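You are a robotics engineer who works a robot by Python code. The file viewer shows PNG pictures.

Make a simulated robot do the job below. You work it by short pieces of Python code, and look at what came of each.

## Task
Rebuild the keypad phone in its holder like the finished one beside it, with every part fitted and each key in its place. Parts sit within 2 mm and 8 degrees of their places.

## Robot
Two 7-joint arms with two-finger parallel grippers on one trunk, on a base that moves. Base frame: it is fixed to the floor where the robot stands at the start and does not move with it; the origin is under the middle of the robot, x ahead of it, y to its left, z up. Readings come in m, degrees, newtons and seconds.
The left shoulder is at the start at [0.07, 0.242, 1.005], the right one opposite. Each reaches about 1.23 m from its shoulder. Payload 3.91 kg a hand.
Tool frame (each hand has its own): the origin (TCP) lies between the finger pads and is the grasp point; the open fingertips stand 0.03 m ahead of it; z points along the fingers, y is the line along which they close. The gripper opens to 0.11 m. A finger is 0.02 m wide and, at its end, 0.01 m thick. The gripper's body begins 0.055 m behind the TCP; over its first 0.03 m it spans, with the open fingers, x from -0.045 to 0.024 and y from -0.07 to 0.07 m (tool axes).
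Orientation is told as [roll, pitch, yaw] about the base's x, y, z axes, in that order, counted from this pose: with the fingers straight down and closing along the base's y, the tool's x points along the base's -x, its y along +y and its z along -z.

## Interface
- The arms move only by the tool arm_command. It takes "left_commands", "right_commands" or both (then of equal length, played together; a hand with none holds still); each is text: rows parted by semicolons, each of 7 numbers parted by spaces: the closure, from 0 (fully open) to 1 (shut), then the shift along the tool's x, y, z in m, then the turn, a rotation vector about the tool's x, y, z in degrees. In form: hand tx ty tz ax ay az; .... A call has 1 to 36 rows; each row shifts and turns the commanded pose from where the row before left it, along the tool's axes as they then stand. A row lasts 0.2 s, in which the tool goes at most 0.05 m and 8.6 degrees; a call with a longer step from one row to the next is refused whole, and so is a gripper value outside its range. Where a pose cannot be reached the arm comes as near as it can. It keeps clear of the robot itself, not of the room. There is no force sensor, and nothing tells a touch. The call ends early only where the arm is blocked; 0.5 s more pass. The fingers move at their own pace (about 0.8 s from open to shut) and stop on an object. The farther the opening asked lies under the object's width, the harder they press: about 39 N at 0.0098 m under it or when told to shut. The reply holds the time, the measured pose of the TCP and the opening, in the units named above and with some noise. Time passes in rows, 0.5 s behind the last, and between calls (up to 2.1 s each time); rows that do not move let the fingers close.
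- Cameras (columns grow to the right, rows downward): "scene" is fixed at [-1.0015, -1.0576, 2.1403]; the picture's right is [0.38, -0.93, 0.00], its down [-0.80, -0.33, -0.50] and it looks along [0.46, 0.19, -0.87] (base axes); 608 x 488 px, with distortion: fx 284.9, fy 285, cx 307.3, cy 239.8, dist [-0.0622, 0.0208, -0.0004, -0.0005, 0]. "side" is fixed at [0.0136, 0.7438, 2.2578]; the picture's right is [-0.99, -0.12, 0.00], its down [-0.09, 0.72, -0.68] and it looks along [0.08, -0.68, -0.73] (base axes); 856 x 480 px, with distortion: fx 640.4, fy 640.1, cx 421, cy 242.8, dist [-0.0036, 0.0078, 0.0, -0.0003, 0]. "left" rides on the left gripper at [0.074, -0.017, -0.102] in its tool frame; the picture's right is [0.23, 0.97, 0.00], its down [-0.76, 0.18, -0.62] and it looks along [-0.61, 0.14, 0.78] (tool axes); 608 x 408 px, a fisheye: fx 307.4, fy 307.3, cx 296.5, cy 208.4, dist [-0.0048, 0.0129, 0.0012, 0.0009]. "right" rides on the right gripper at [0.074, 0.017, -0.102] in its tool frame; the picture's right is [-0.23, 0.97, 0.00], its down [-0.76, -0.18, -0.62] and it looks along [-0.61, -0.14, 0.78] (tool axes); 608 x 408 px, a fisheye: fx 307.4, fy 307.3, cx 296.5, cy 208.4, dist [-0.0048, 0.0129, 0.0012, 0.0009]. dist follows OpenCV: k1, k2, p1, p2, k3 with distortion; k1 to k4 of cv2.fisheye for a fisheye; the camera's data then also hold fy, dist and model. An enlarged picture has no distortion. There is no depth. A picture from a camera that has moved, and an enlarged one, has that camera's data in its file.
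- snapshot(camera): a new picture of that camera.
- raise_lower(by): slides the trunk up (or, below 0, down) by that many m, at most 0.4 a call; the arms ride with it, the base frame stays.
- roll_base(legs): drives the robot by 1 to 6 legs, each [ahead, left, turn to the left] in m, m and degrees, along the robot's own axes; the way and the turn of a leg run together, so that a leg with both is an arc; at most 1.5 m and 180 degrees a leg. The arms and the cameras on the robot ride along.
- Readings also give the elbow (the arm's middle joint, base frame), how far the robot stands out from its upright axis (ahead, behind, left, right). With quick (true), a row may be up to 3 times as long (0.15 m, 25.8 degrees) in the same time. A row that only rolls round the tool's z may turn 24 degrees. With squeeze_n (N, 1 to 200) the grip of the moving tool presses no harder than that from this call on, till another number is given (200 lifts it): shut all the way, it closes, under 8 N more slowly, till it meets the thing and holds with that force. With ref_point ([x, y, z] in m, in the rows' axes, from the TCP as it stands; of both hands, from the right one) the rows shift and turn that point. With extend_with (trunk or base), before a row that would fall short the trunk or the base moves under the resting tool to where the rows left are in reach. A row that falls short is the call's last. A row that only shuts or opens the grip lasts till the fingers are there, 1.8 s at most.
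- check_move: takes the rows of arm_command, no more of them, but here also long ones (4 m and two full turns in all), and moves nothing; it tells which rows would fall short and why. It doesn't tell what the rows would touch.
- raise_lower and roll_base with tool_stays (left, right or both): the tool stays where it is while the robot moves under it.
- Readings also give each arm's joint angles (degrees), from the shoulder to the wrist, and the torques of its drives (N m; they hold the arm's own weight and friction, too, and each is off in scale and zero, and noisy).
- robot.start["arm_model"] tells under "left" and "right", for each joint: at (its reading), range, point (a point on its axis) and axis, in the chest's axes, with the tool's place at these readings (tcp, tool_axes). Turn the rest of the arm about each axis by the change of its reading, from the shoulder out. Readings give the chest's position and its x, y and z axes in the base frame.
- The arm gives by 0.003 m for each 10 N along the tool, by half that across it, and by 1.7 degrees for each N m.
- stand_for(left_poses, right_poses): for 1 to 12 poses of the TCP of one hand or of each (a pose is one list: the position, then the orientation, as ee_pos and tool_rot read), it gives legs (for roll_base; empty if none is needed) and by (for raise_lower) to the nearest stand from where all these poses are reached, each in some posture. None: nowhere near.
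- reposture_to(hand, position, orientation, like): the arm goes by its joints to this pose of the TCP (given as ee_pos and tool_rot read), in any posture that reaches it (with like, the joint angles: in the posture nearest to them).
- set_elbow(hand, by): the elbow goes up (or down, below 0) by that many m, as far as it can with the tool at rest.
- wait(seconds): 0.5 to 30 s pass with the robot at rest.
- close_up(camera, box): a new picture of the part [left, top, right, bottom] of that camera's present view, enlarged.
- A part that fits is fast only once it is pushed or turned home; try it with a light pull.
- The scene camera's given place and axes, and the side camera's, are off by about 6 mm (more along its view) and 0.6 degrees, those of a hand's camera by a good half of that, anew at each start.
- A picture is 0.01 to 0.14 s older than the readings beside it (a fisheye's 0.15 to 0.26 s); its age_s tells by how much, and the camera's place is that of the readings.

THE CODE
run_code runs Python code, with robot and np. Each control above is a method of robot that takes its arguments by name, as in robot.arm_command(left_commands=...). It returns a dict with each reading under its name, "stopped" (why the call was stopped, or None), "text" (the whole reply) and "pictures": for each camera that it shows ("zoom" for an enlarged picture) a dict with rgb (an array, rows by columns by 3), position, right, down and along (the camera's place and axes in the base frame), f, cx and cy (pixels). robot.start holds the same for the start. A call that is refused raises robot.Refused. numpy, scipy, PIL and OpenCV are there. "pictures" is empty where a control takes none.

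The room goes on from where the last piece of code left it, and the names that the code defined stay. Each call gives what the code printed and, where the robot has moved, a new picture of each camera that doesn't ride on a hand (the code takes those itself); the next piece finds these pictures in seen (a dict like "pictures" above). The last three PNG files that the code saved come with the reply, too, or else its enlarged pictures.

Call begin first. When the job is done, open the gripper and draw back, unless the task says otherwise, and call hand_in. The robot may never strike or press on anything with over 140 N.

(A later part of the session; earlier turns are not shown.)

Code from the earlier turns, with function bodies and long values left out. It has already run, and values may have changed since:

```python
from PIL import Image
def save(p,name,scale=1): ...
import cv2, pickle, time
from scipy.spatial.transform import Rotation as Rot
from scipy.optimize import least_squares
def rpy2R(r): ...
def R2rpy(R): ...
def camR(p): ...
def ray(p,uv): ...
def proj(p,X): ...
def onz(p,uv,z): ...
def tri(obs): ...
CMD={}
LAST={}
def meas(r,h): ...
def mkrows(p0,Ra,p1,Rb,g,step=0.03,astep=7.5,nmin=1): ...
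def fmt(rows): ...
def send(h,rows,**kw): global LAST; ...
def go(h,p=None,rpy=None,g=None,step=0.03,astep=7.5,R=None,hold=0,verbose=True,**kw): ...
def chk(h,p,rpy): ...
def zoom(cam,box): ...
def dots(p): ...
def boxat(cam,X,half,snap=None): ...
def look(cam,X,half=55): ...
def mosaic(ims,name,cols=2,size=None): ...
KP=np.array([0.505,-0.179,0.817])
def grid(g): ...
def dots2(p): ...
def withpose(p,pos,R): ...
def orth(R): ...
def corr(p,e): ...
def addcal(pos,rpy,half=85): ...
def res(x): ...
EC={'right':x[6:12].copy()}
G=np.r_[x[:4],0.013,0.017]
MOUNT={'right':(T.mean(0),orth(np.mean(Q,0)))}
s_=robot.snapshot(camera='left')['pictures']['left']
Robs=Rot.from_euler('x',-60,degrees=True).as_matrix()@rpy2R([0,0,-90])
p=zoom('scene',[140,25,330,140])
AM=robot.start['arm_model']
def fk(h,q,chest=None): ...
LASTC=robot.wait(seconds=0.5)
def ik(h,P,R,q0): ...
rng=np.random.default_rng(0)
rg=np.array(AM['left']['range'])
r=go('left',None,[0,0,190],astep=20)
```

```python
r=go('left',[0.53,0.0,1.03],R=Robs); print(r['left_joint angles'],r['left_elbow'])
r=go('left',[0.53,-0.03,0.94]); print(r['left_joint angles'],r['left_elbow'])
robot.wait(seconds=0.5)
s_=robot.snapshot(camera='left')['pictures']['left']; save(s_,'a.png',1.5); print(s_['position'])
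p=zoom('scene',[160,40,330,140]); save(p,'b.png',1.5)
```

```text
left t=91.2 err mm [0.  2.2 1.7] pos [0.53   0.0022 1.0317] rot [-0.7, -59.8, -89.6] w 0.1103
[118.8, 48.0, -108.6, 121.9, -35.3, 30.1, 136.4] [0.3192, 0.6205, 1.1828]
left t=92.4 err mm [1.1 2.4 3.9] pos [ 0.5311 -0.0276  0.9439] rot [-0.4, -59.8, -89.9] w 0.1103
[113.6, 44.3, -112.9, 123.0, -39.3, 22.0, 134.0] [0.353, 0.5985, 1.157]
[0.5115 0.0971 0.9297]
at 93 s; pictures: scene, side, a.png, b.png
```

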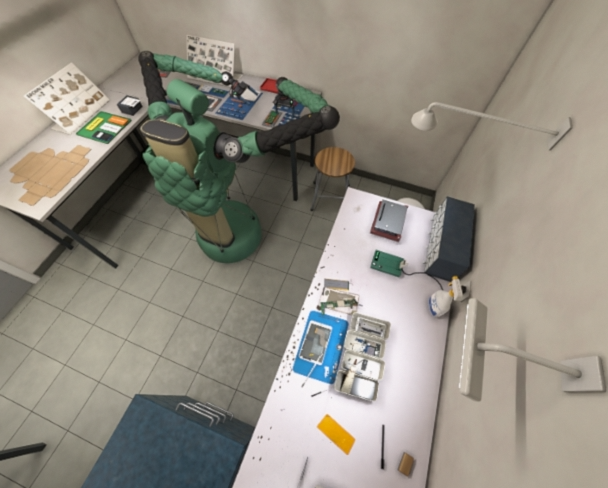

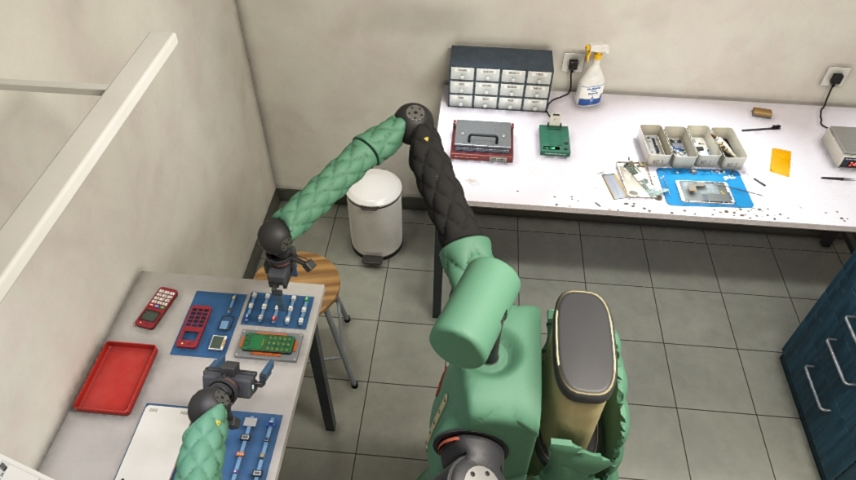

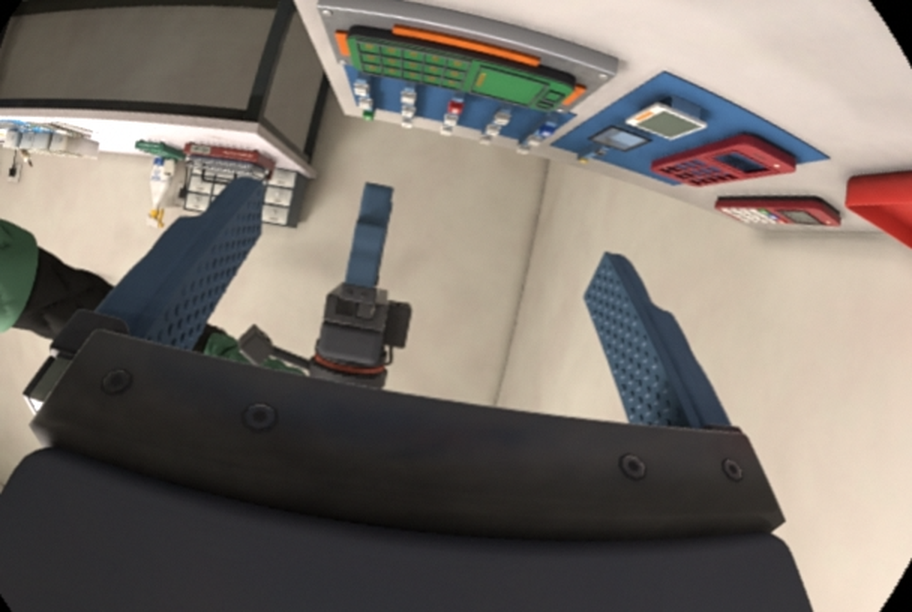

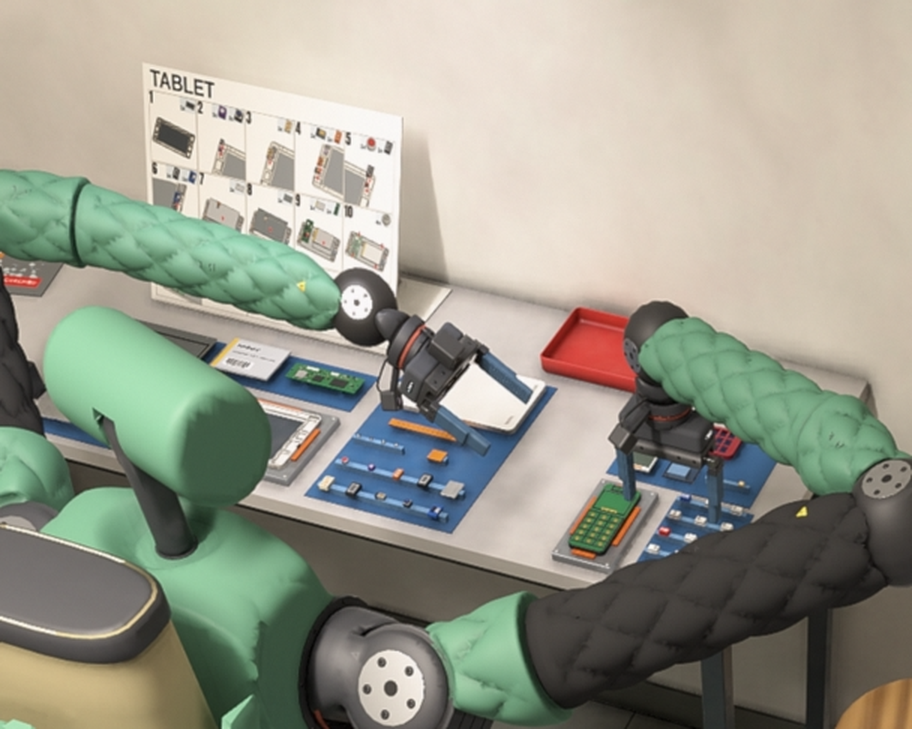

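```python
r=go('left',[0.53,-0.04,0.885]); print(r['left_joint angles'],r['left_elbow'])
robot.wait(seconds=0.5)
def Kmat(p): return np.array([[p['f'],0,p['cx']],[0,p['f'],p['cy']],[0,0,1.]])
def upright(p,X,fov_mm,W=900,H=600):
    X=np.array(X,float); a=X-p['position']; dist=np.linalg.norm(a); a/=dist
    rt=np.cross(a,[0,0,1.]); rt/=np.linalg.norm(rt); dn=np.cross(a,rt)
    q=dict(position=p['position'],right=rt,down=dn,along=a,f=W*dist/(fov_mm/1000),cx=W/2,cy=H/2)
    Hm=Kmat(q)@camR(q).T@np.linalg.inv(camR(p).T)@np.linalg.inv(Kmat(p))
    q['rgb']=cv2.warpPerspective(np.array(p['rgb']).astype(np.uint8),Hm,(W,H),flags=cv2.INTER_CUBIC); return q
def ortho(p,c,z,half=(0.03,0.03),ppm=15,yaw=0):
    # top view: picture up = +x, picture left = +y
    W=int(2*half[1]*1000*ppm);H=int(2*half[0]*1000*ppm)
    cs,sn=np.cos(yaw),np.sin(yaw); ex=np.array([cs,sn,0]);ey=np.array([-sn,cs,0]); c3=np.array([c[0],c[1],z])
    f=lambda u,v: c3-ex*(v-H/2)/ppm/1000-ey*(u-W/2)/ppm/1000
    src=np.array([[0,0],[W,0],[W,H],[0,H]],np.float32)
    dst=proj(p,[f(*s) for s in src]).astype(np.float32)
    Hm=cv2.getPerspectiveTransform(src,dst)
    return cv2.warpPerspective(np.array(p['rgb']).astype(np.uint8),Hm,(W,H),flags=cv2.INTER_CUBIC|cv2.WARP_INVERSE_MAP),f
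X=[0.505,-0.2,0.82]; L1=look('left',X,50); print(L1['f'],L1['position'])
X2=[0.585,-0.2,0.82]; L2=look('left',X2,50)
X3=[0.70,-0.2,0.82]; L3=look('left',X3,50)
save(upright(L1,X,100,1200,600),'a.png');save(upright(L2,X2,100,1200,600),'b.png');save(upright(L3,X3,120,1200,600),'c.png')
```

```text
left t=94.3 err mm [-0.1  0.3  1.9] pos [ 0.5299 -0.0397  0.8869] rot [-0.3, -59.8, -89.8] w 0.1103
[109.9, 42.2, -115.3, 122.6, -41.2, 17.9, 131.7] [0.3719, 0.5807, 1.1327]
1569.7 [0.5137 0.0864 0.8749]
at 95 s; pictures: scene, side, a.png, b.png, c.png
```

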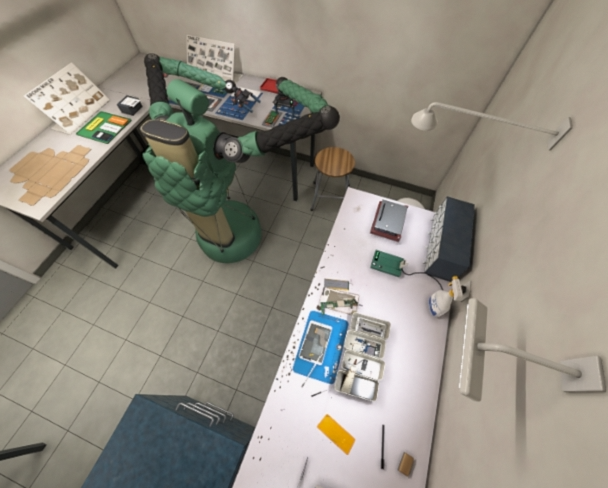

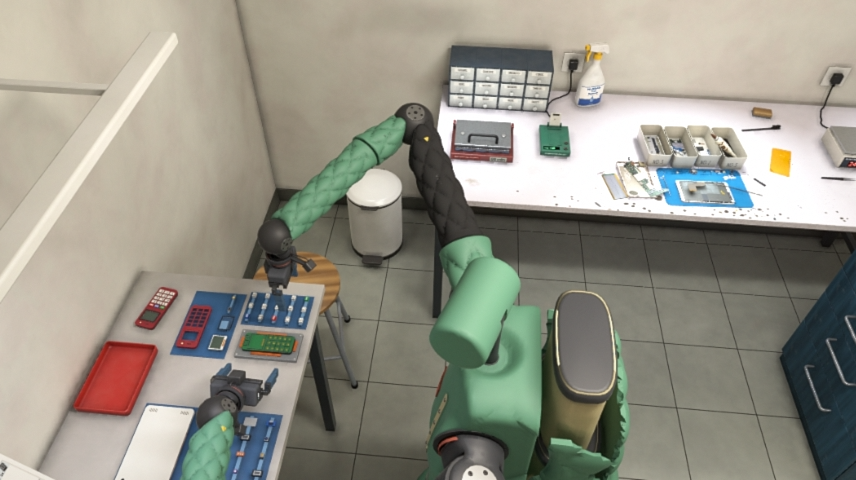

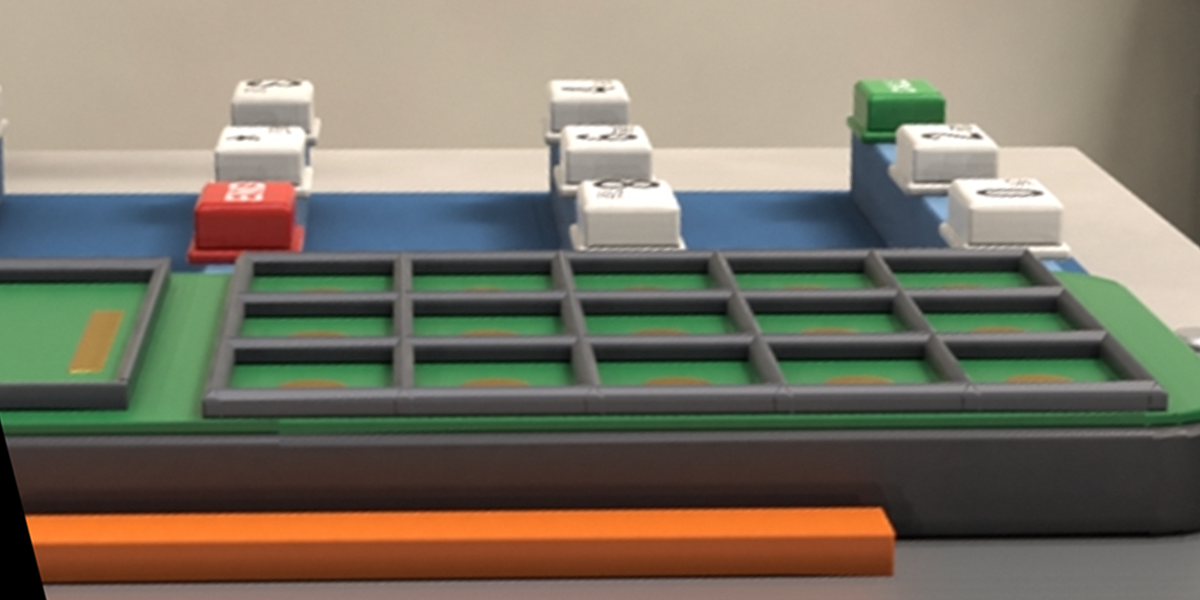

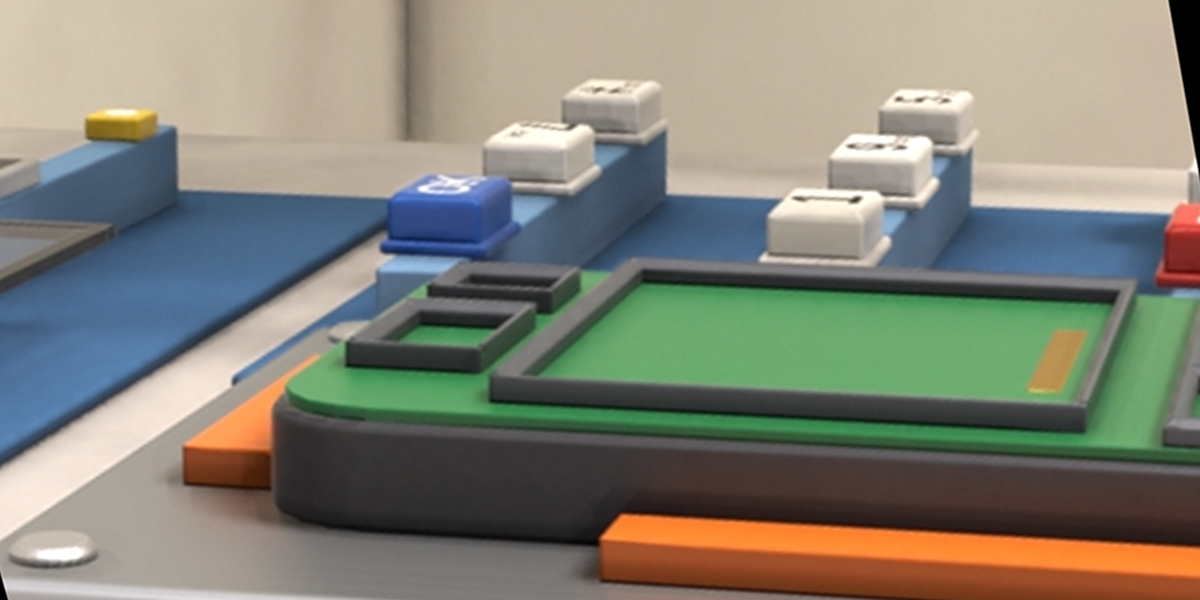

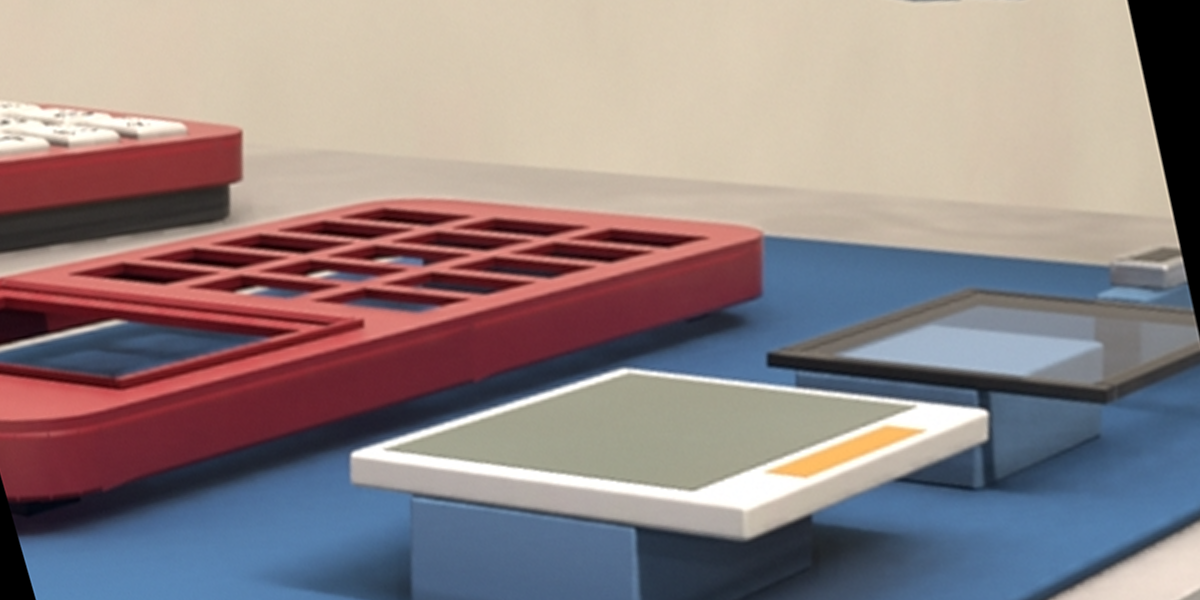

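```python
YAW=np.degrees(G[3])
def W2g(w): return float(np.clip(1-w/0.11,0,1))
go('right',[0.505,-0.18,0.92],[0,0,90+YAW],g=W2g(0.010))
r=go('right',[0.505,-0.17,0.866]); r=robot.wait(seconds=0.6); print(r['right_joint angles'],r['right_width'])
s_=robot.snapshot(camera='right')['pictures']['right']
tip=np.array(r['right_ee_pos'])-[0,0,0.03]
print(proj(s_,tip))
Rz=look('right',tip,75); Lz=look('left',tip,50)
save(s_,'a.png',1.5); save(Rz,'b.png',1.5); save(upright(Lz,tip-[0,0,0.005],80,1200,700),'c.png'); print(Rz['f'])
```

```text
right t=98.0 err mm [-1.9  0.1  0.9] pos [ 0.5031 -0.1799  0.9209] rot [0.1, 0.3, 92.0] w 0.0096
right t=99.4 err mm [-0.7  1.5  2. ] pos [ 0.5043 -0.1685  0.868 ] rot [0.0, 0.2, 91.8] w 0.0096
[-54.4, 134.8, 55.9, 126.7, 105.5, -70.5, -20.4] 0.0096
[[298.3906 163.9465]]
1157.2
at 100 s; pictures: scene, side, a.png, b.png, c.png
```

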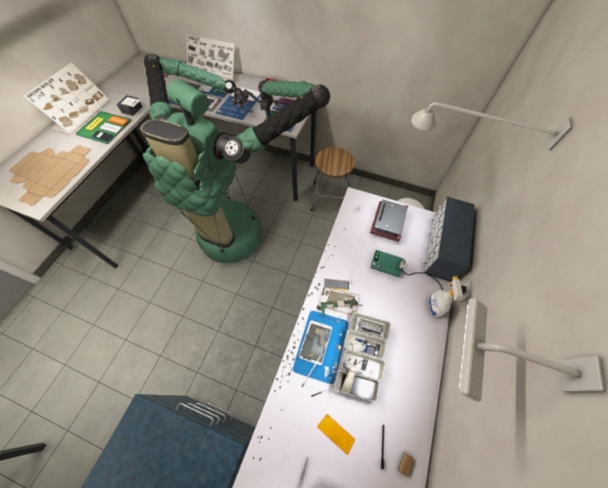

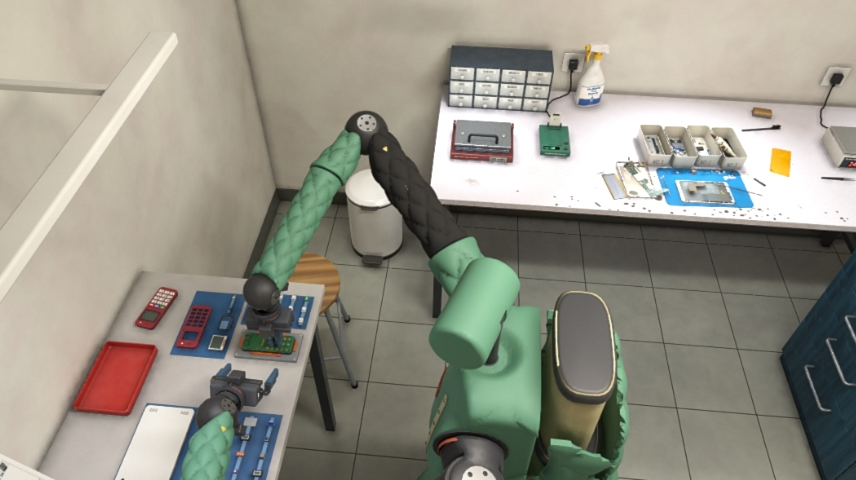

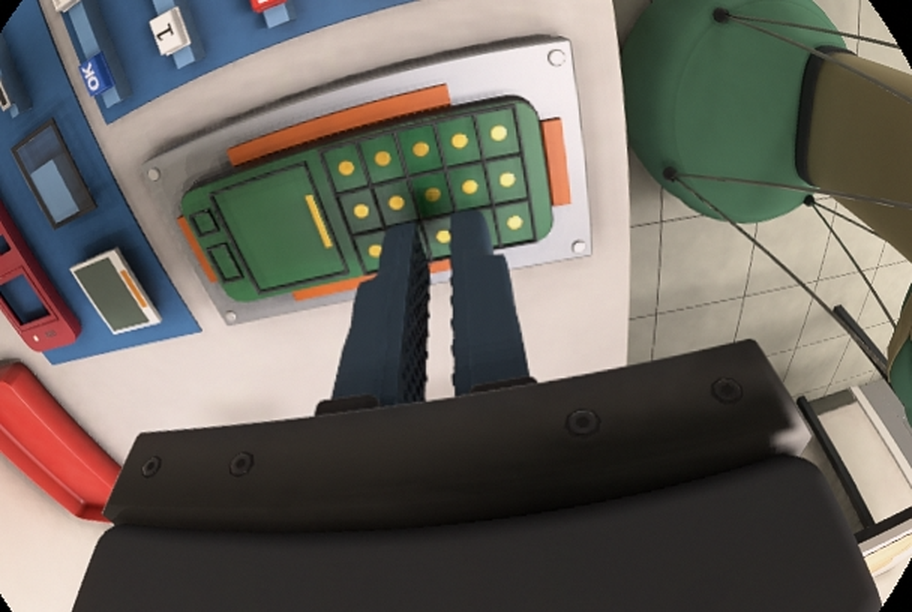

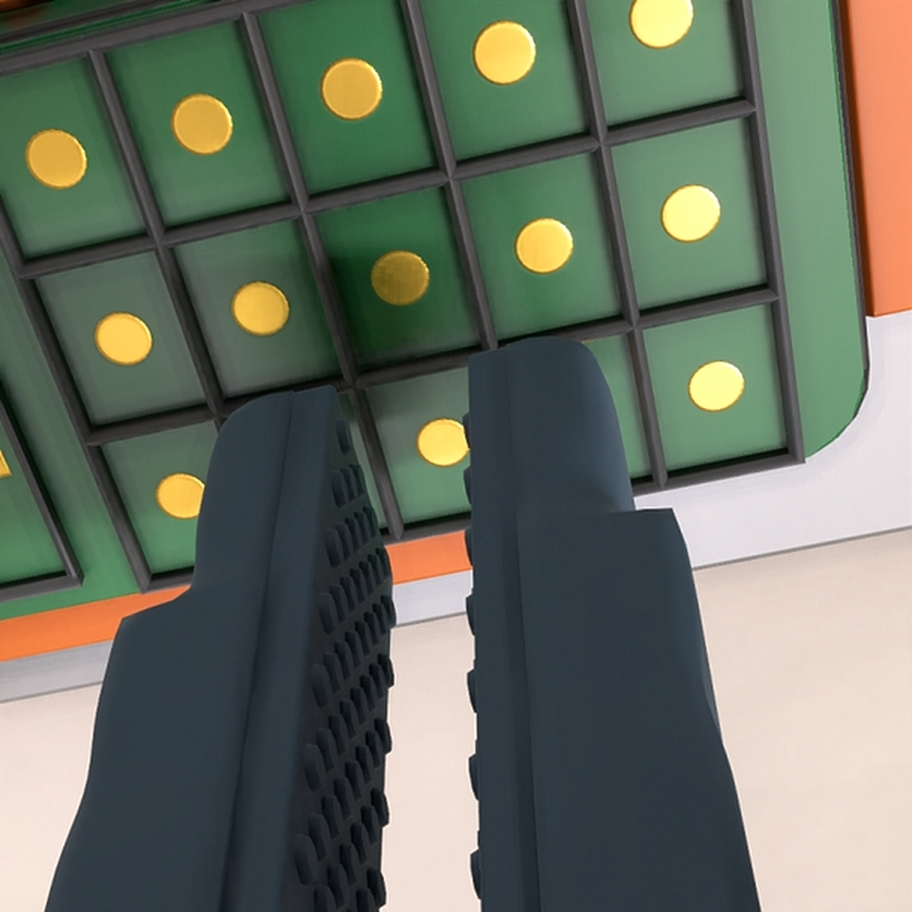

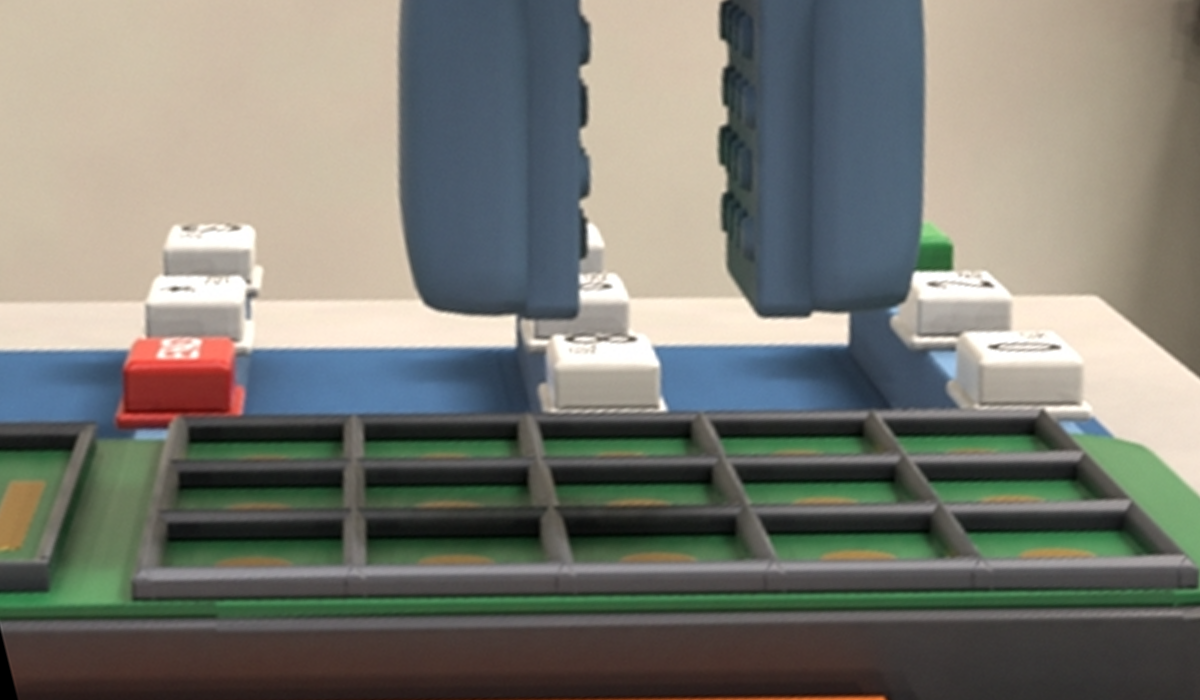

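```python
from scipy.ndimage import map_coordinates, gaussian_filter
RP=Rot.from_euler('z',G[3]).as_matrix(); OP=G[:3].copy()
def PW(P): return np.array(P,float)/1000@RP.T+OP      # phone frame mm -> world m
def WP(X): return (np.array(X,float)-OP)@RP*1000
DOTS=grid(G)
class View:
    def __init__(s,cam,settle=0.0):
        if settle: s.r=robot.wait(seconds=settle)
        s.cam=cam; s.snap=robot.snapshot(camera=cam)['pictures'][cam]; s.tiles=[]
        q=corr(s.snap,EC.get(cam,np.zeros(6))); s.pos=q['position'].copy(); s.R=camR(q); s.pos0=s.pos.copy(); s.R0=s.R.copy(); s.cmd=CMD.get(cam)
    def add(s,X,half=50):
        b=boxat(s.cam,X,half,withpose(s.snap,s.pos,s.R)); p=zoom(s.cam,b); p['rgb']=np.array(p['rgb']).astype(np.uint8); s.tiles.append(p); return s.t(-1)
    def t(s,i): return withpose(s.tiles[i],s.pos,s.R)
    def best(s,X,m=12):
        for i in sorted(range(len(s.tiles)),key=lambda i:-s.tiles[i]['f']):
            u=proj(s.t(i),X); H,W=s.tiles[i]['rgb'].shape[:2]
            if (u>m).all() and (u[:,0]<W-m).all() and (u[:,1]<H-m).all(): return i
        return None
    def ortho(s,c,z,half,ppm=10,yaw=None):
        yaw=G[3] if yaw is None else yaw; out=None
        for i in sorted(range(len(s.tiles)),key=lambda i:s.tiles[i]['f']):
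            p=s.t(i); im,f=ortho(p,c,z,half,ppm,yaw); p=dict(p); p['rgb']=np.full_like(p['rgb'],255); m,_=ortho(p,c,z,half,ppm,yaw)
            if out is None: out=im
            else: k=cv2.erode(m[...,0],np.ones((7,7),np.uint8))>250; out[k]=im[k]
        return out,f
    def solve(s,resfun,sp=0.001,sa=0.1,loss='soft_l1'):
        pos0,R0_=s.pos0.copy(),s.R0.copy()
        def setp(v): s.pos=pos0+v[:3]; s.R=Rot.from_rotvec(v[3:]).as_matrix()@R0_
        def f(v): setp(v); return np.r_[resfun(),v[:3]/sp,np.degrees(v[3:])/sa]
        v0=np.r_[s.pos-pos0,Rot.from_matrix(s.R@R0_.T).as_rotvec()]
        o=least_squares(f,v0,x_scale=0.001,loss=loss); setp(o.x); s.v=o.x; return o
def circle_meas(p,X,rad,chan,search=0.0025):
    # centre pixel of a bright disc on a horizontal plane; None if not whole
    ppm=14; im,f=ortho(p,X,X[2],(rad+search+0.001,)*2,ppm); c=chan(im.astype(float)); c=gaussian_filter(c,1.0)
    n=c.shape[0]; yy,xx=np.mgrid[:n,:n]; r=rad*1000*ppm
    k=int(r+8); ky,kx=np.mgrid[-k:k+1,-k:k+1]; d=np.hypot(kx,ky); ker=((d<r-2)&(d>r-8))*1.0; ker/=ker.sum(); k2=((d>r+2)&(d<r+8))*1.0; ker-=k2/k2.sum()
    sc=cv2.filter2D(c,-1,ker); sc[np.hypot(xx-n/2,yy-n/2)>search*1000*ppm]=-1e9
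    cy,cx=np.unravel_index(sc.argmax(),sc.shape)
    if sc.max()<12: return None
    th=np.linspace(0,2*np.pi,48,endpoint=False); rr=np.arange(r-9,r+9,0.25)
    pr=map_coordinates(c,[cy+np.outer(np.sin(th),rr),cx+np.outer(np.cos(th),rr)],order=1); g=-np.gradient(pr,axis=1)
    e=rr[g.argmax(1)]; A=np.c_[np.ones(48),np.cos(th),np.sin(th)]; co=np.linalg.lstsq(A,e,rcond=None)[0]; rs=e-A@co
    if np.abs(rs).max()>2.2 or g.max(1).min()<0.15*np.median(g.max(1)): return None
    return proj(p,f(cx+co[1],cy+co[2]))[0],co[0]/ppm
chY=lambda im: im[...,0]-0.5*im[...,2]
def find_dots(v,search=0.004):
    obs=[]
    for k,X in enumerate(DOTS):
        i=v.best(X+np.array([[.003,.003,0],[-.003,-.003,0],[.003,-.003,0],[-.003,.003,0]]),5)
        if i is None: continue
        m=circle_meas(v.t(i),X,0.0025,chY,search)
        if m is not None: obs.append((i,X,m[0],m[1],k))
    return obs
def loc_dots(v,verbose=True):
    for it in range(2):
        obs=find_dots(v,0.004 if it==0 else 0.001)
        o=v.solve(lambda: np.concatenate([(proj(v.t(i),X)[0]-u)/0.25 for i,X,u,_,_ in obs]),sp=0.002,sa=0.15)
    if verbose: print('dots',len(obs),'rms px',np.sqrt(np.mean(o.fun[:-6]**2))*0.25,'rad',np.mean([a[3] for a in obs]).round(2),'shift',v.v[:3]*1000,np.degrees(v.v[3:]))
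    return obs
def toolof(v):
    t,Q=MOUNT[v.cam]; R=v.R@Q.T; return v.pos-R@t,R
VR=View('right'); VR.add(KP,90); VR.add(tip,50); loc_dots(VR)
P,R=toolof(VR); print(P,R2rpy(R),'tip in phone frame',WP(P+R@[0,0,0.03]))
VL=View('left'); VL.add(tip-[0,0,0.005],50)
go('right',[0.545,-0.165,0.91],g=0); V=View('right',0.6)
for P_ in [(0,0,0),(45,0,0),(85,0,0),(-35,25,0),(-35,-25,0),(10,25,0),(10,-25,0),(50,25,0),(50,-25,0),(90,25,0),(90,-25,0)]: V.add(PW(P_),50)
V.add(PW((30,0,0)),150)
loc_dots(V); VH=V
def gridlines(im,f,c,ppm,step=10):
    im=im.copy(); H,W=im.shape[:2]
    for a in np.arange(-200,201,step):
        v=int(round(H/2-(a-c[0])*ppm)); u=int(round(W/2-(a-c[1])*ppm))
        if 0<=v<H: cv2.line(im,(0,v),(12,v),(255,0,255),1); cv2.putText(im,str(a),(14,v+4),0,0.4,(255,0,255),1)
        if 0<=u<W: cv2.line(im,(u,0),(u,12),(255,0,255),1); cv2.putText(im,str(a),(u-10,24),0,0.4,(255,0,255),1)
    return im
im,f=V.ortho(PW((30,0,0)),OP[2],(0.095,0.05),8); Image.fromarray(gridlines(im,f,(30,0),8)).save('a.png')
```

```text
dots 11 rms px 0.23171295608257292 rad 2.5 shift [-0.0242 -0.1849  0.529 ] [-0.0394  0.1812  0.0021]
[ 0.5051 -0.1695  0.8669] [ 0.2449  0.205  91.8321] tip in phone frame [-0.2831 10.1071 16.6712]
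right t=101.6 err mm [-1.4 -0.3  0.6] pos [ 0.5436 -0.1653  0.9106] rot [0.0, 0.1, 91.7] w 0.1097
dots 15 rms px 0.12082325111988444 rad 2.53 shift [-0.0241 -0.8342 -0.1482] [ 0.2047  0.0002 -0.0209]
at 102 s; pictures: scene, side, a.png
```

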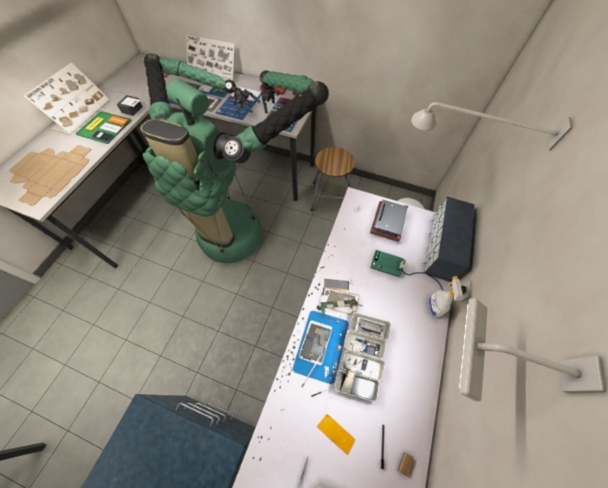

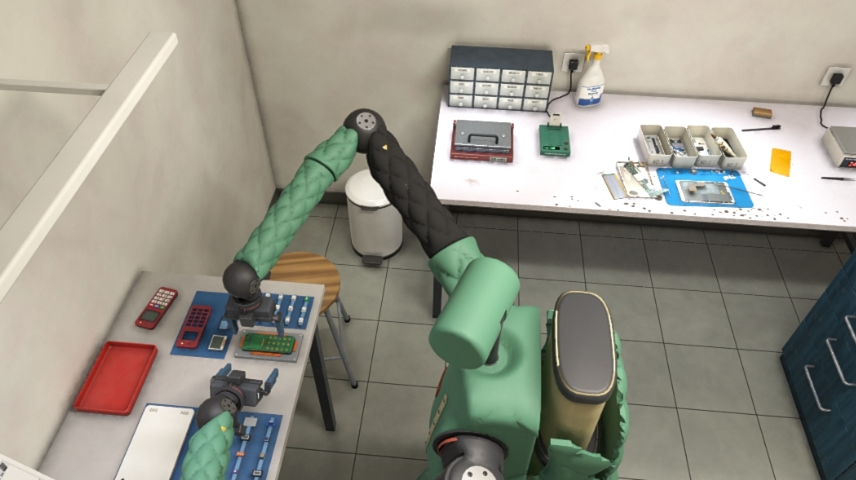

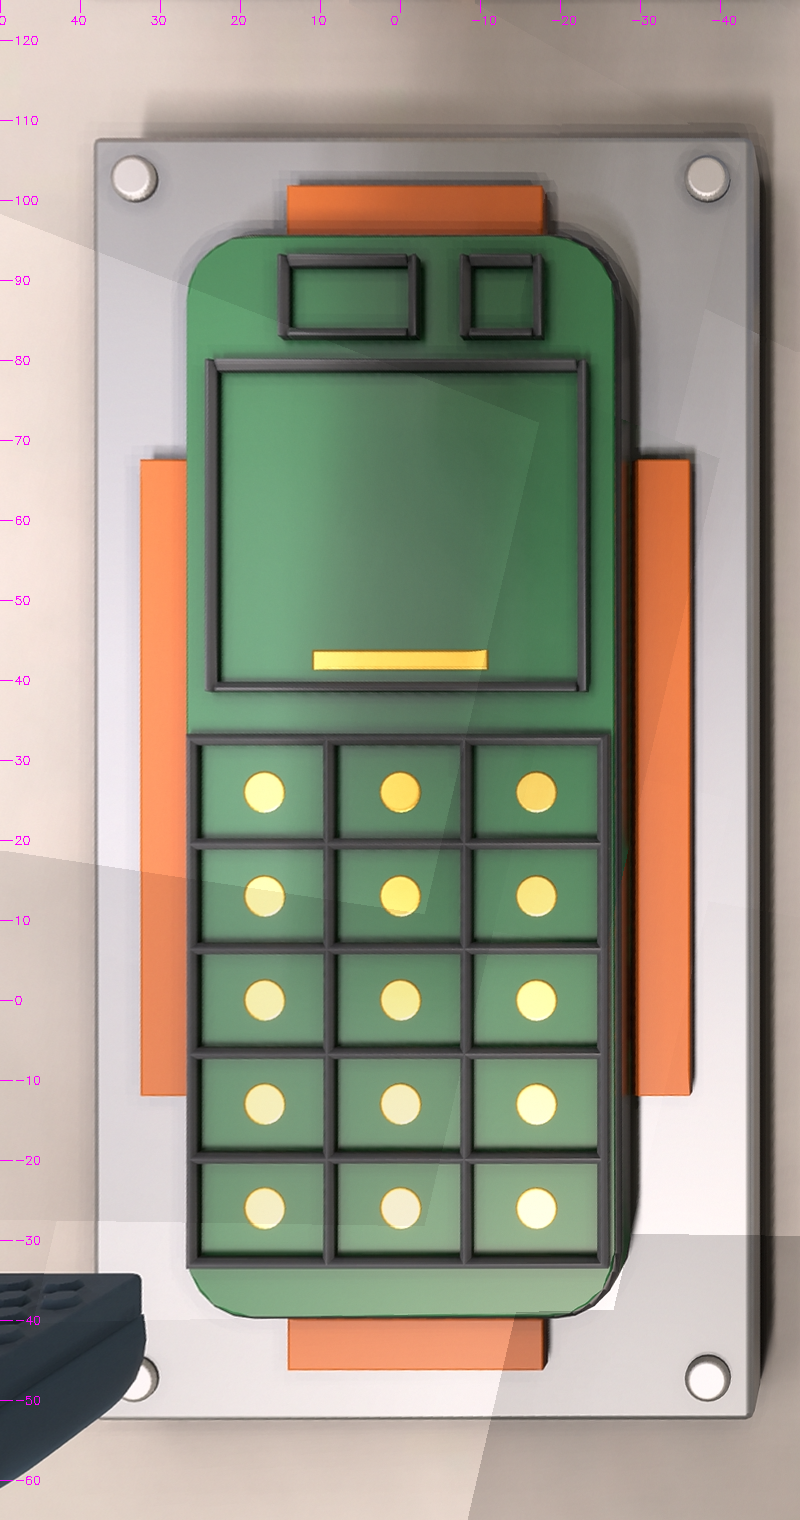

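```python
MV=[]
def mapview(pos,rpy,pts,half=55):
    c=chk('right',pos,rpy)
    if 'every row' not in c: print(c); return
    go('right',pos,rpy,g=0,astep=8); V=View('right',0.6)
    V.add(KP,65)
    for X in pts: V.add(X,half)
    V.add(np.mean(pts,0),150)
    loc_dots(V); MV.append(V); return V
pts=[(x_,y_,0.82) for x_ in (0.47,0.52,0.57,0.62) for y_ in (-0.255,-0.30,-0.345)]
mapview([0.52,-0.27,0.93],[0,0,90],pts)
mapview([0.49,-0.26,0.93],[0,0,0],pts)
mapview([0.55,-0.235,0.93],[0,0,-80],pts)
ims=[]
for V in MV:
    im,f=V.ortho(PW((35,-120,0)),0.8225,(0.10,0.07),5); ims.append(gridlines(im,f,(35,-120),5))
mosaic(ims,'a.png',3)
```

```text
right t=103.6 err mm [-2.1 -0.6  0.4] pos [ 0.5179 -0.2706  0.9304] rot [-0.2, 0.1, 90.2] w 0.1097
dots 15 rms px 0.019856674277960337 rad 2.48 shift [ 0.8944 -0.2775 -0.4158] [-0.0324 -0.0011 -0.0671]
right t=107.1 err mm [-0.2  0.5  0.6] pos [ 0.4898 -0.2595  0.9306] rot [0.0, 0.1, -0.1] w 0.1097
dots 12 rms px 0.049028951924358584 rad 2.5 shift [ 0.9311 -0.3413 -0.0698] [ 0.1149  0.0489 -0.0497]
right t=110.1 err mm [-1.7  0.5  0.4] pos [ 0.5483 -0.2345  0.9304] rot [-0.2, 0.2, -80.0] w 0.1097
dots 15 rms px 0.040091295793712525 rad 2.5 shift [ 0.6567 -0.2023  0.1367] [ 0.0072 -0.06   -0.1099]
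at 111 s; pictures: scene, side
```

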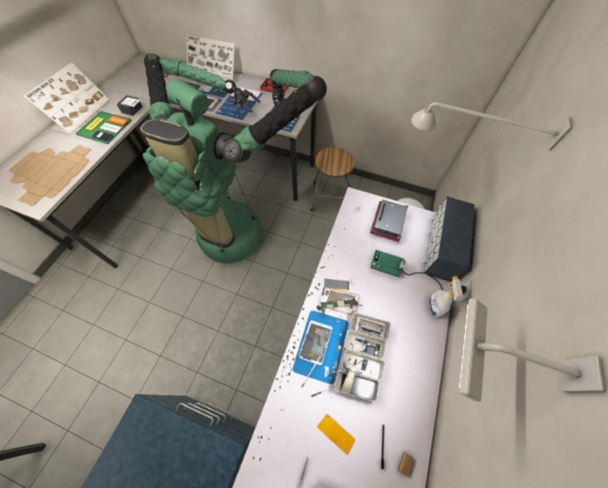

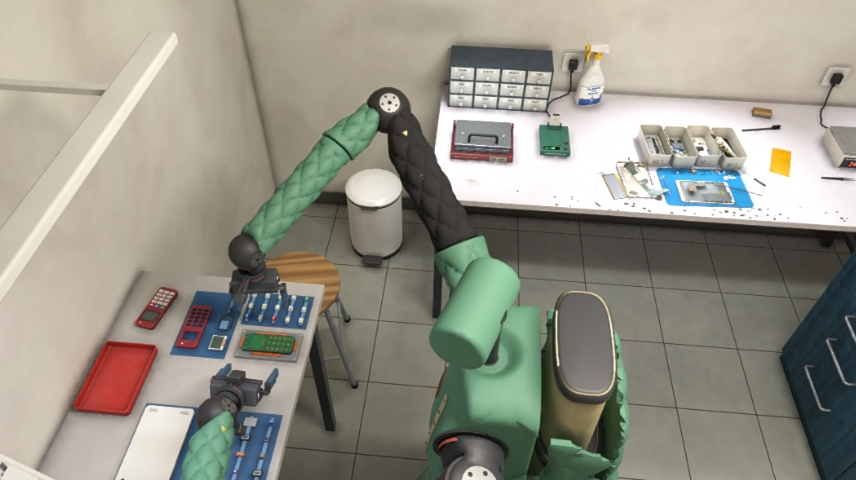

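View /workdir/runs/start0/a.png

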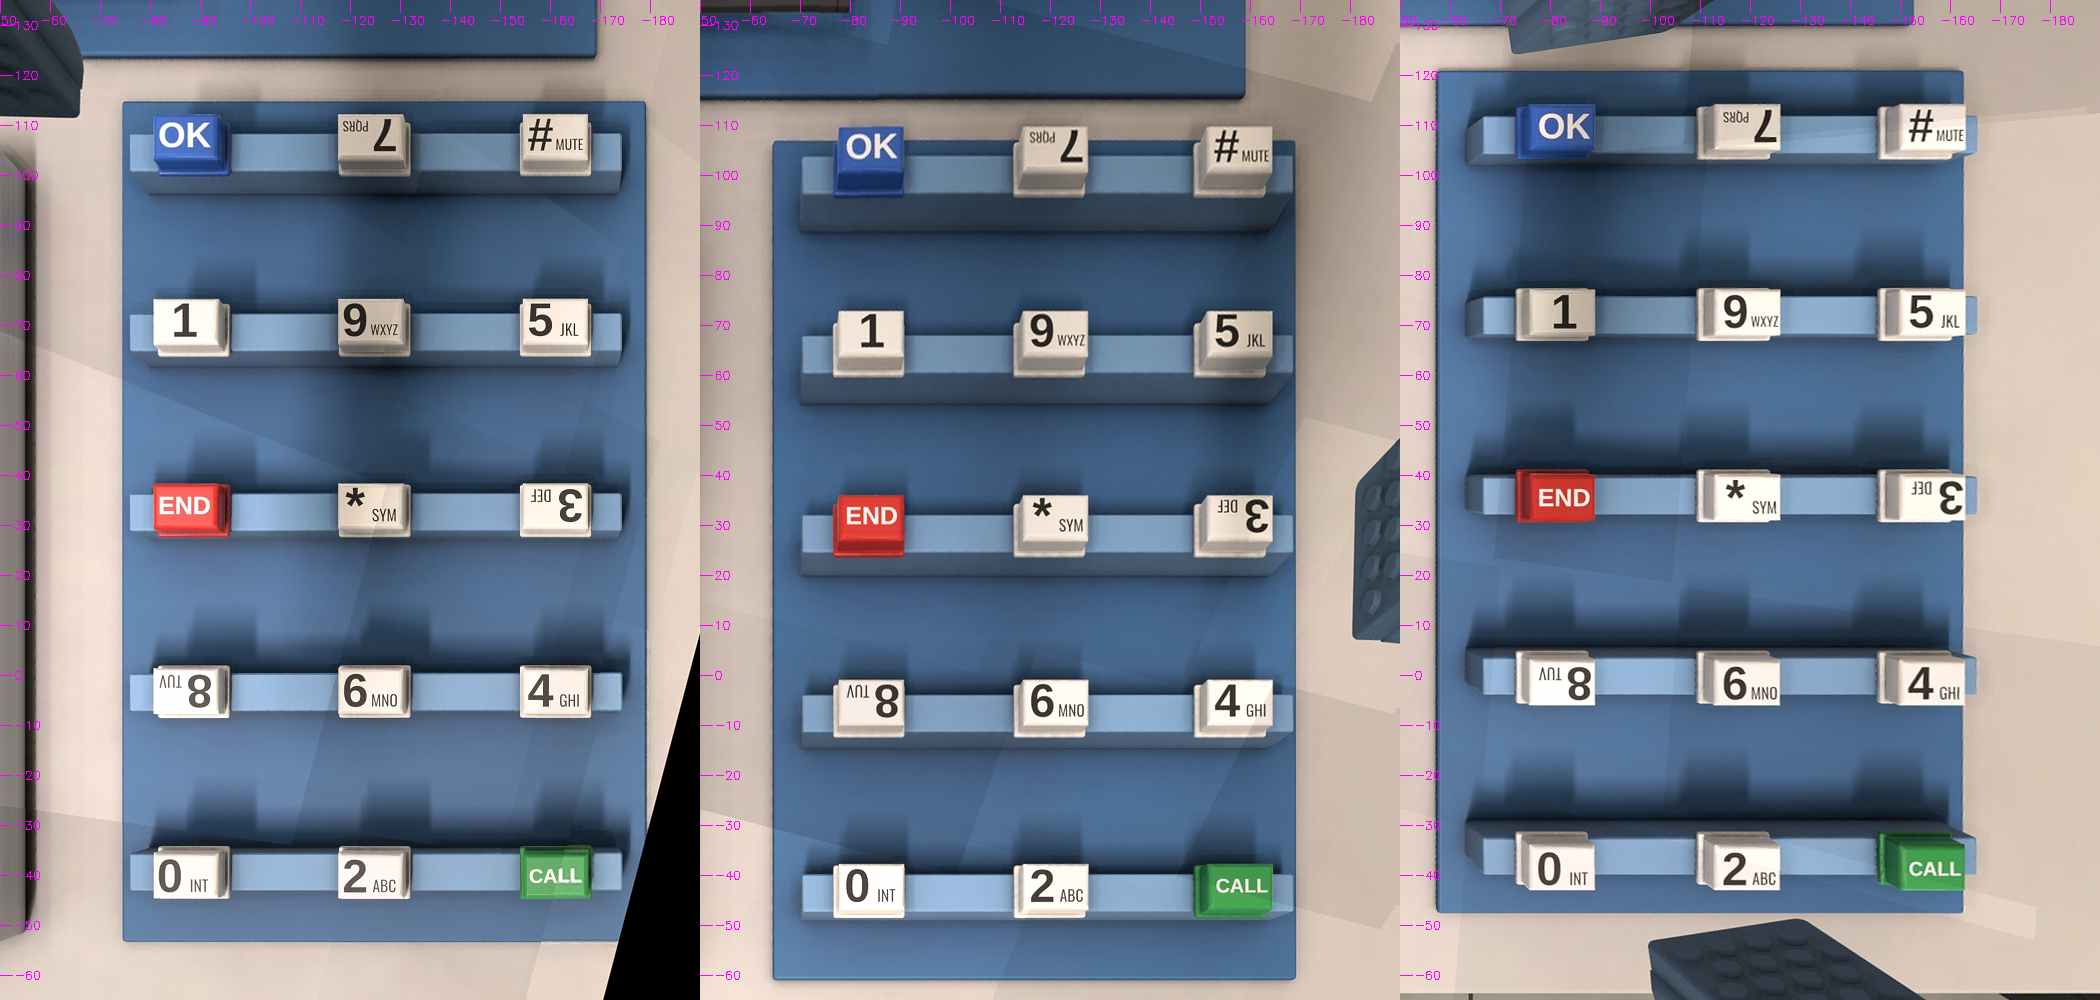

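```python
from scipy.spatial import ConvexHull
def boxpts(c,h,R=np.eye(3)): return np.array([[a,b,d] for a in(-1,1) for b in(-1,1) for d in(-1,1)])*np.array(h)@R.T+c
def inhull(p,pts,X,pad=3):
    u=proj(p,pts); h=cv2.convexHull(u.astype(np.float32)); return np.array([cv2.pointPolygonTest(h,(float(a),float(b)),True)>-pad for a,b in proj(p,X)])
def finger_hulls(P,R,w):
    H=[]
    for sg in(-1,1):
        H.append(boxpts([0,sg*(w/2+0.0055),0.005],[0.011,0.0065,0.026])@R.T+P)
        H.append(boxpts([0,sg*(w/2+0.0075),-0.03],[0.012,0.0085,0.034])@R.T+P)
    H.append(boxpts([-0.01,0,-0.066],[0.036,0.075,0.012])@R.T+P)
    return H
def width(h='right'): return LAST.get(h+'_width',0.11)
def self_hulls(v):
    if v.cam not in MOUNT: return []
    P,R=toolof(v); return finger_hulls(P,R,v.r[v.cam+'_width'] if hasattr(v,'r') else width(v.cam))
chI=lambda im: np.log(im.mean(-1)+10)*100
def edge_search(v,X,T,N,search,chan=chI,sign=0,hulls=(),ming=1.5):
    """X sample points, T tangents, N outward 3D directions (sign: +1 brighter outward). returns idx,tile,u,n"""
    out=[]; done=np.zeros(len(X),bool)
    for i in sorted(range(len(v.tiles)),key=lambda i:-v.tiles[i]['f']):
        p=v.t(i); H,W=p['rgb'].shape[:2]; c=(X-p['position'])@camR(p); u=proj(p,X)
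        spx=search*p['f']/np.maximum(c[:,2],0.01); m=spx+4
        ok=~done&(c[:,2]>0.02)&(u[:,0]>m)&(u[:,1]>m)&(u[:,0]<W-m)&(u[:,1]<H-m)
        if not ok.any(): continue
        done|=ok; idx=np.where(ok)[0]
        for h in hulls:
            if len(idx): idx=idx[~inhull(p,h,X[idx],2+np.median(spx[ok])*0.5)]
        if not len(idx): continue
        key=('c',id(chan))
        if key not in v.tiles[i]: v.tiles[i][key]=gaussian_filter(chan(p['rgb'].astype(float)),0.8)
        im=v.tiles[i][key]
        t=proj(p,X[idx]+T[idx]*1e-4)-u[idx]; t/=np.linalg.norm(t,axis=1)[:,None]; n=np.c_[-t[:,1],t[:,0]]
        n*=np.sign(((proj(p,X[idx]+N[idx]*1e-4)-u[idx])*n).sum(1)+1e-12)[:,None]
        for j,k in enumerate(idx):
            rr=np.arange(-spx[k]-1,spx[k]+1.01,0.25)
            pr=np.mean([map_coordinates(im,(u[k]+a*t[j]+np.outer(rr,n[j]))[:,::-1].T,order=1) for a in(-2,0,2)],0)
            g=np.gradient(pr)*4; g=gaussian_filter(g,2); sg=sign[k] if np.ndim(sign) else sign; g=np.abs(g) if sg==0 else g*sg
            a=g.argmax()
            if a<2 or a>len(g)-3 or g[a]<ming: continue
            d=0.5*(g[a-1]-g[a+1])/(g[a-1]-2*g[a]+g[a+1]-1e-9)
            out.append((k,i,*(u[k]+(rr[a]+d*0.25)*n[j]),*n[j],p['f']/c[k,2]/1000))
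    return np.array(out).reshape(-1,7)
def edge_res(v,X,obs):
    r=np.zeros(len(obs))
    for i in np.unique(obs[:,1]).astype(int):
        k=obs[:,1]==i; p=v.t(i); r[k]=((proj(p,X[obs[k,0].astype(int)])-obs[k,2:4])*obs[k,4:6]).sum(1)
    return r/obs[:,6]   # mm
def rect_samples(cx,cy,z,hx,hy,yaw=0,nx=8,ny=8,cut=0.5):
    X=[];T=[];N=[]
    for sg in(-1,1):
        for a in np.linspace(-1,1,ny): X.append([sg*hx,a*(hy-cut),0]);T.append([0,1,0]);N.append([sg,0,0])
        for a in np.linspace(-1,1,nx): X.append([a*(hx-cut),sg*hy,0]);T.append([1,0,0]);N.append([0,sg,0])
    Rz=Rot.from_euler('z',yaw,degrees=True).as_matrix()
    return PW(np.array(X)@Rz.T+[cx,cy,z]),np.array(T,float)@Rz.T@RP.T,np.array(N,float)@Rz.T@RP.T
def cat(L): return [np.concatenate([l[i] for l in L]) for i in range(3)]
def pick_(v,X):
    i=v.best(X); return v.t(i)
# rough triangulation from the top views
def from_ortho(V,x_,y_,z=0.8225):
    X=PW((x_,y_,0)); X[2]=z; return X
def tri_o(L):
    A=np.zeros((3,3));b=np.zeros(3)
    for V,(u,v_) in L:
        X=from_ortho(V,35-(v_-500)/5,-120-(u-350)/5); d=X-V.pos; d/=np.linalg.norm(d); M=np.eye(3)-np.outer(d,d);A+=M;b+=M@V.pos
    return WP(np.linalg.solve(A,b))
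print('rail end',tri_o([(MV[0],(130,494)),(MV[1],(803-700,515)),(MV[2],(1483-1400,478))]))
print('rail end2',tri_o([(MV[0],(621,494)),(MV[1],(1292-700,515)),(MV[2],(1976-1400,478))]))
print('mat',tri_o([(MV[0],(123,941)),(MV[1],(773-700,979)),(MV[2],(1437-1400,912))]))
print('mat2',tri_o([(MV[0],(645,101)),(MV[1],(1295-700,141)),(MV[2],(1963-1400,71))]))
print('star',tri_o([(MV[0],(355,498)),(MV[1],(1042-700,508)),(MV[2],(1735-1400,490))]))
```

```text
rail end [ 38.7743 -71.2313  -9.1801]
rail end2 [  38.7572 -174.7355   -8.9711]
mat [-57.7249 -65.26   -19.6567]
mat2 [ 127.8099 -180.7928  -19.3062]
star [  36.5484 -120.0155   -2.7376]
at 111 s; pictures: none, as the robot has not moved
```

```python
# m: x0,pitch,yc,halfwidth,halflen,zr, yaw, matx,maty,mathx,mathy,zm, keypitch
m=np.array([35,38,-123,3.8,51.75,-9.1,0, 35,-123,92.8,57.8,-19.5])
def rails_model(m):
    L=[rect_samples(m[0]+(i-2)*m[1],m[2],m[5],m[3],m[4],m[6],nx=4,ny=40,cut=1.0) for i in range(5)]
    L.append(rect_samples(m[7],m[8],m[11],m[9],m[10],m[6],nx=40,ny=30,cut=2))
    X,T,N=cat(L); sg=-np.ones(len(X)); sg[-len(L[-1][0]):]=1; return X,T,N,sg
NAMES=[['0','2','CALL'],['8','6','4'],['END','*','3'],['1','9','5'],['OK','7','#']]
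KEY0={NAMES[i][j]:np.array([35+(i-2)*38,-123-(j-1)*38.,0]) for i in range(5) for j in range(3)}
ONRAIL=set(KEY0)
def keyhulls(): return [PW(boxpts([*KEY0[k][:2],-6.1],[6.2,8.2,3.2])) for k in ONRAIL]
def railhulls(m): return [PW(boxpts([m[0]+(i-2)*m[1],m[2],-14.3],[m[3]+.3,m[4]+.3,5.3])) for i in range(5)]
def rail_obs(V,m,search):
    X,T,N,sg=rails_model(m); H=keyhulls()+self_hulls(V); n=np.sum(sg<0)
    a=edge_search(V,X[:n],T[:n],N[:n],search,chI,sg[:n],H,ming=3)
    b=edge_search(V,X[n:],T[n:],N[n:],search,chR,sg[n:],H+railhulls(m),ming=3); b[:,0]+=n
    return np.r_[a,b]
chR=lambda im: (im[...,0]+0.)*0.6
for V in MV: V.dobs=find_dots(V,0.001)
def ba(views,m,model,obsfun,searches,w=0.05,fixed=()):
    for search in searches:
        O=[obsfun(V,m,search) for V in views]; n=len(m); m0=m.copy()
        def f(z):
            X=model(z[:n])[0]; out=[(z[:n]-m0)*0.01,(z[list(fixed)]-m0[list(fixed)])*1e3]
            for k,V in enumerate(views):
                v=z[n+6*k:n+6*k+6]/1000; V.pos=V.pos0+v[:3]; V.R=Rot.from_rotvec(v[3:]).as_matrix()@V.R0; V.v=v
                out+=[edge_res(V,X,O[k])/w,v[:3]/0.001,np.degrees(v[3:])/0.1]+[(proj(V.t(i),X_)[0]-u)/0.08 for i,X_,u,_,_ in V.dobs]
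            return np.concatenate(out)
        o=least_squares(f,np.r_[m,np.concatenate([V.v*1000 for V in views])],loss='cauchy'); f(o.x); m=o.x[:n]
        print(search,m,[(len(a),np.median(np.abs(edge_res(V,model(m)[0],a))).round(3)) for V,a in zip(views,O)])
    return m
t=time.time(); m=ba(MV,m,rails_model,rail_obs,[0.0015,0.0006,0.0004]); print(time.time()-t); MR=m
for V in MV: print(V.v*1000)
ims=[]
for V in MV:
    im,f=V.ortho(PW((35,-123,0)),OP[2]-0.003,(0.088,0.05),5); ims.append(gridlines(im,f,(35,-123),5))
mosaic(ims,'a.png',3)
```

```text
0.0015 [  35.1022   37.9883 -122.9967    3.9491   51.9405   -9.4282    0.0252   35.1047 -122.983    93.0295   58.0419  -19.8818] [(326, np.float64(0.026)), (321, np.float64(0.016)), (270, np.float64(0.042))]
0.0006 [  35.0994   37.9899 -122.993     3.9477   51.9396   -9.4336    0.0243   35.1101 -122.9783   93.0348   58.0419  -19.8892] [(344, np.float64(0.025)), (333, np.float64(0.016)), (284, np.float64(0.046))]
0.0004 [  35.0981   37.9906 -122.9927    3.9468   51.9388   -9.4224    0.0244   35.1154 -122.9805   93.0418   58.0408  -19.8761] [(352, np.float64(0.024)), (335, np.float64(0.017)), (270, np.float64(0.045))]
22.06363821029663
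[ 0.8648 -0.4481 -0.4981  0.1199 -0.0304 -1.3336]
[ 0.8721 -0.0995  0.0376  0.8855  0.6751 -1.0545]
[ 1.12   -0.9109 -0.0644  3.2985  1.2696 -2.3892]
at 111 s; pictures: a.png
```

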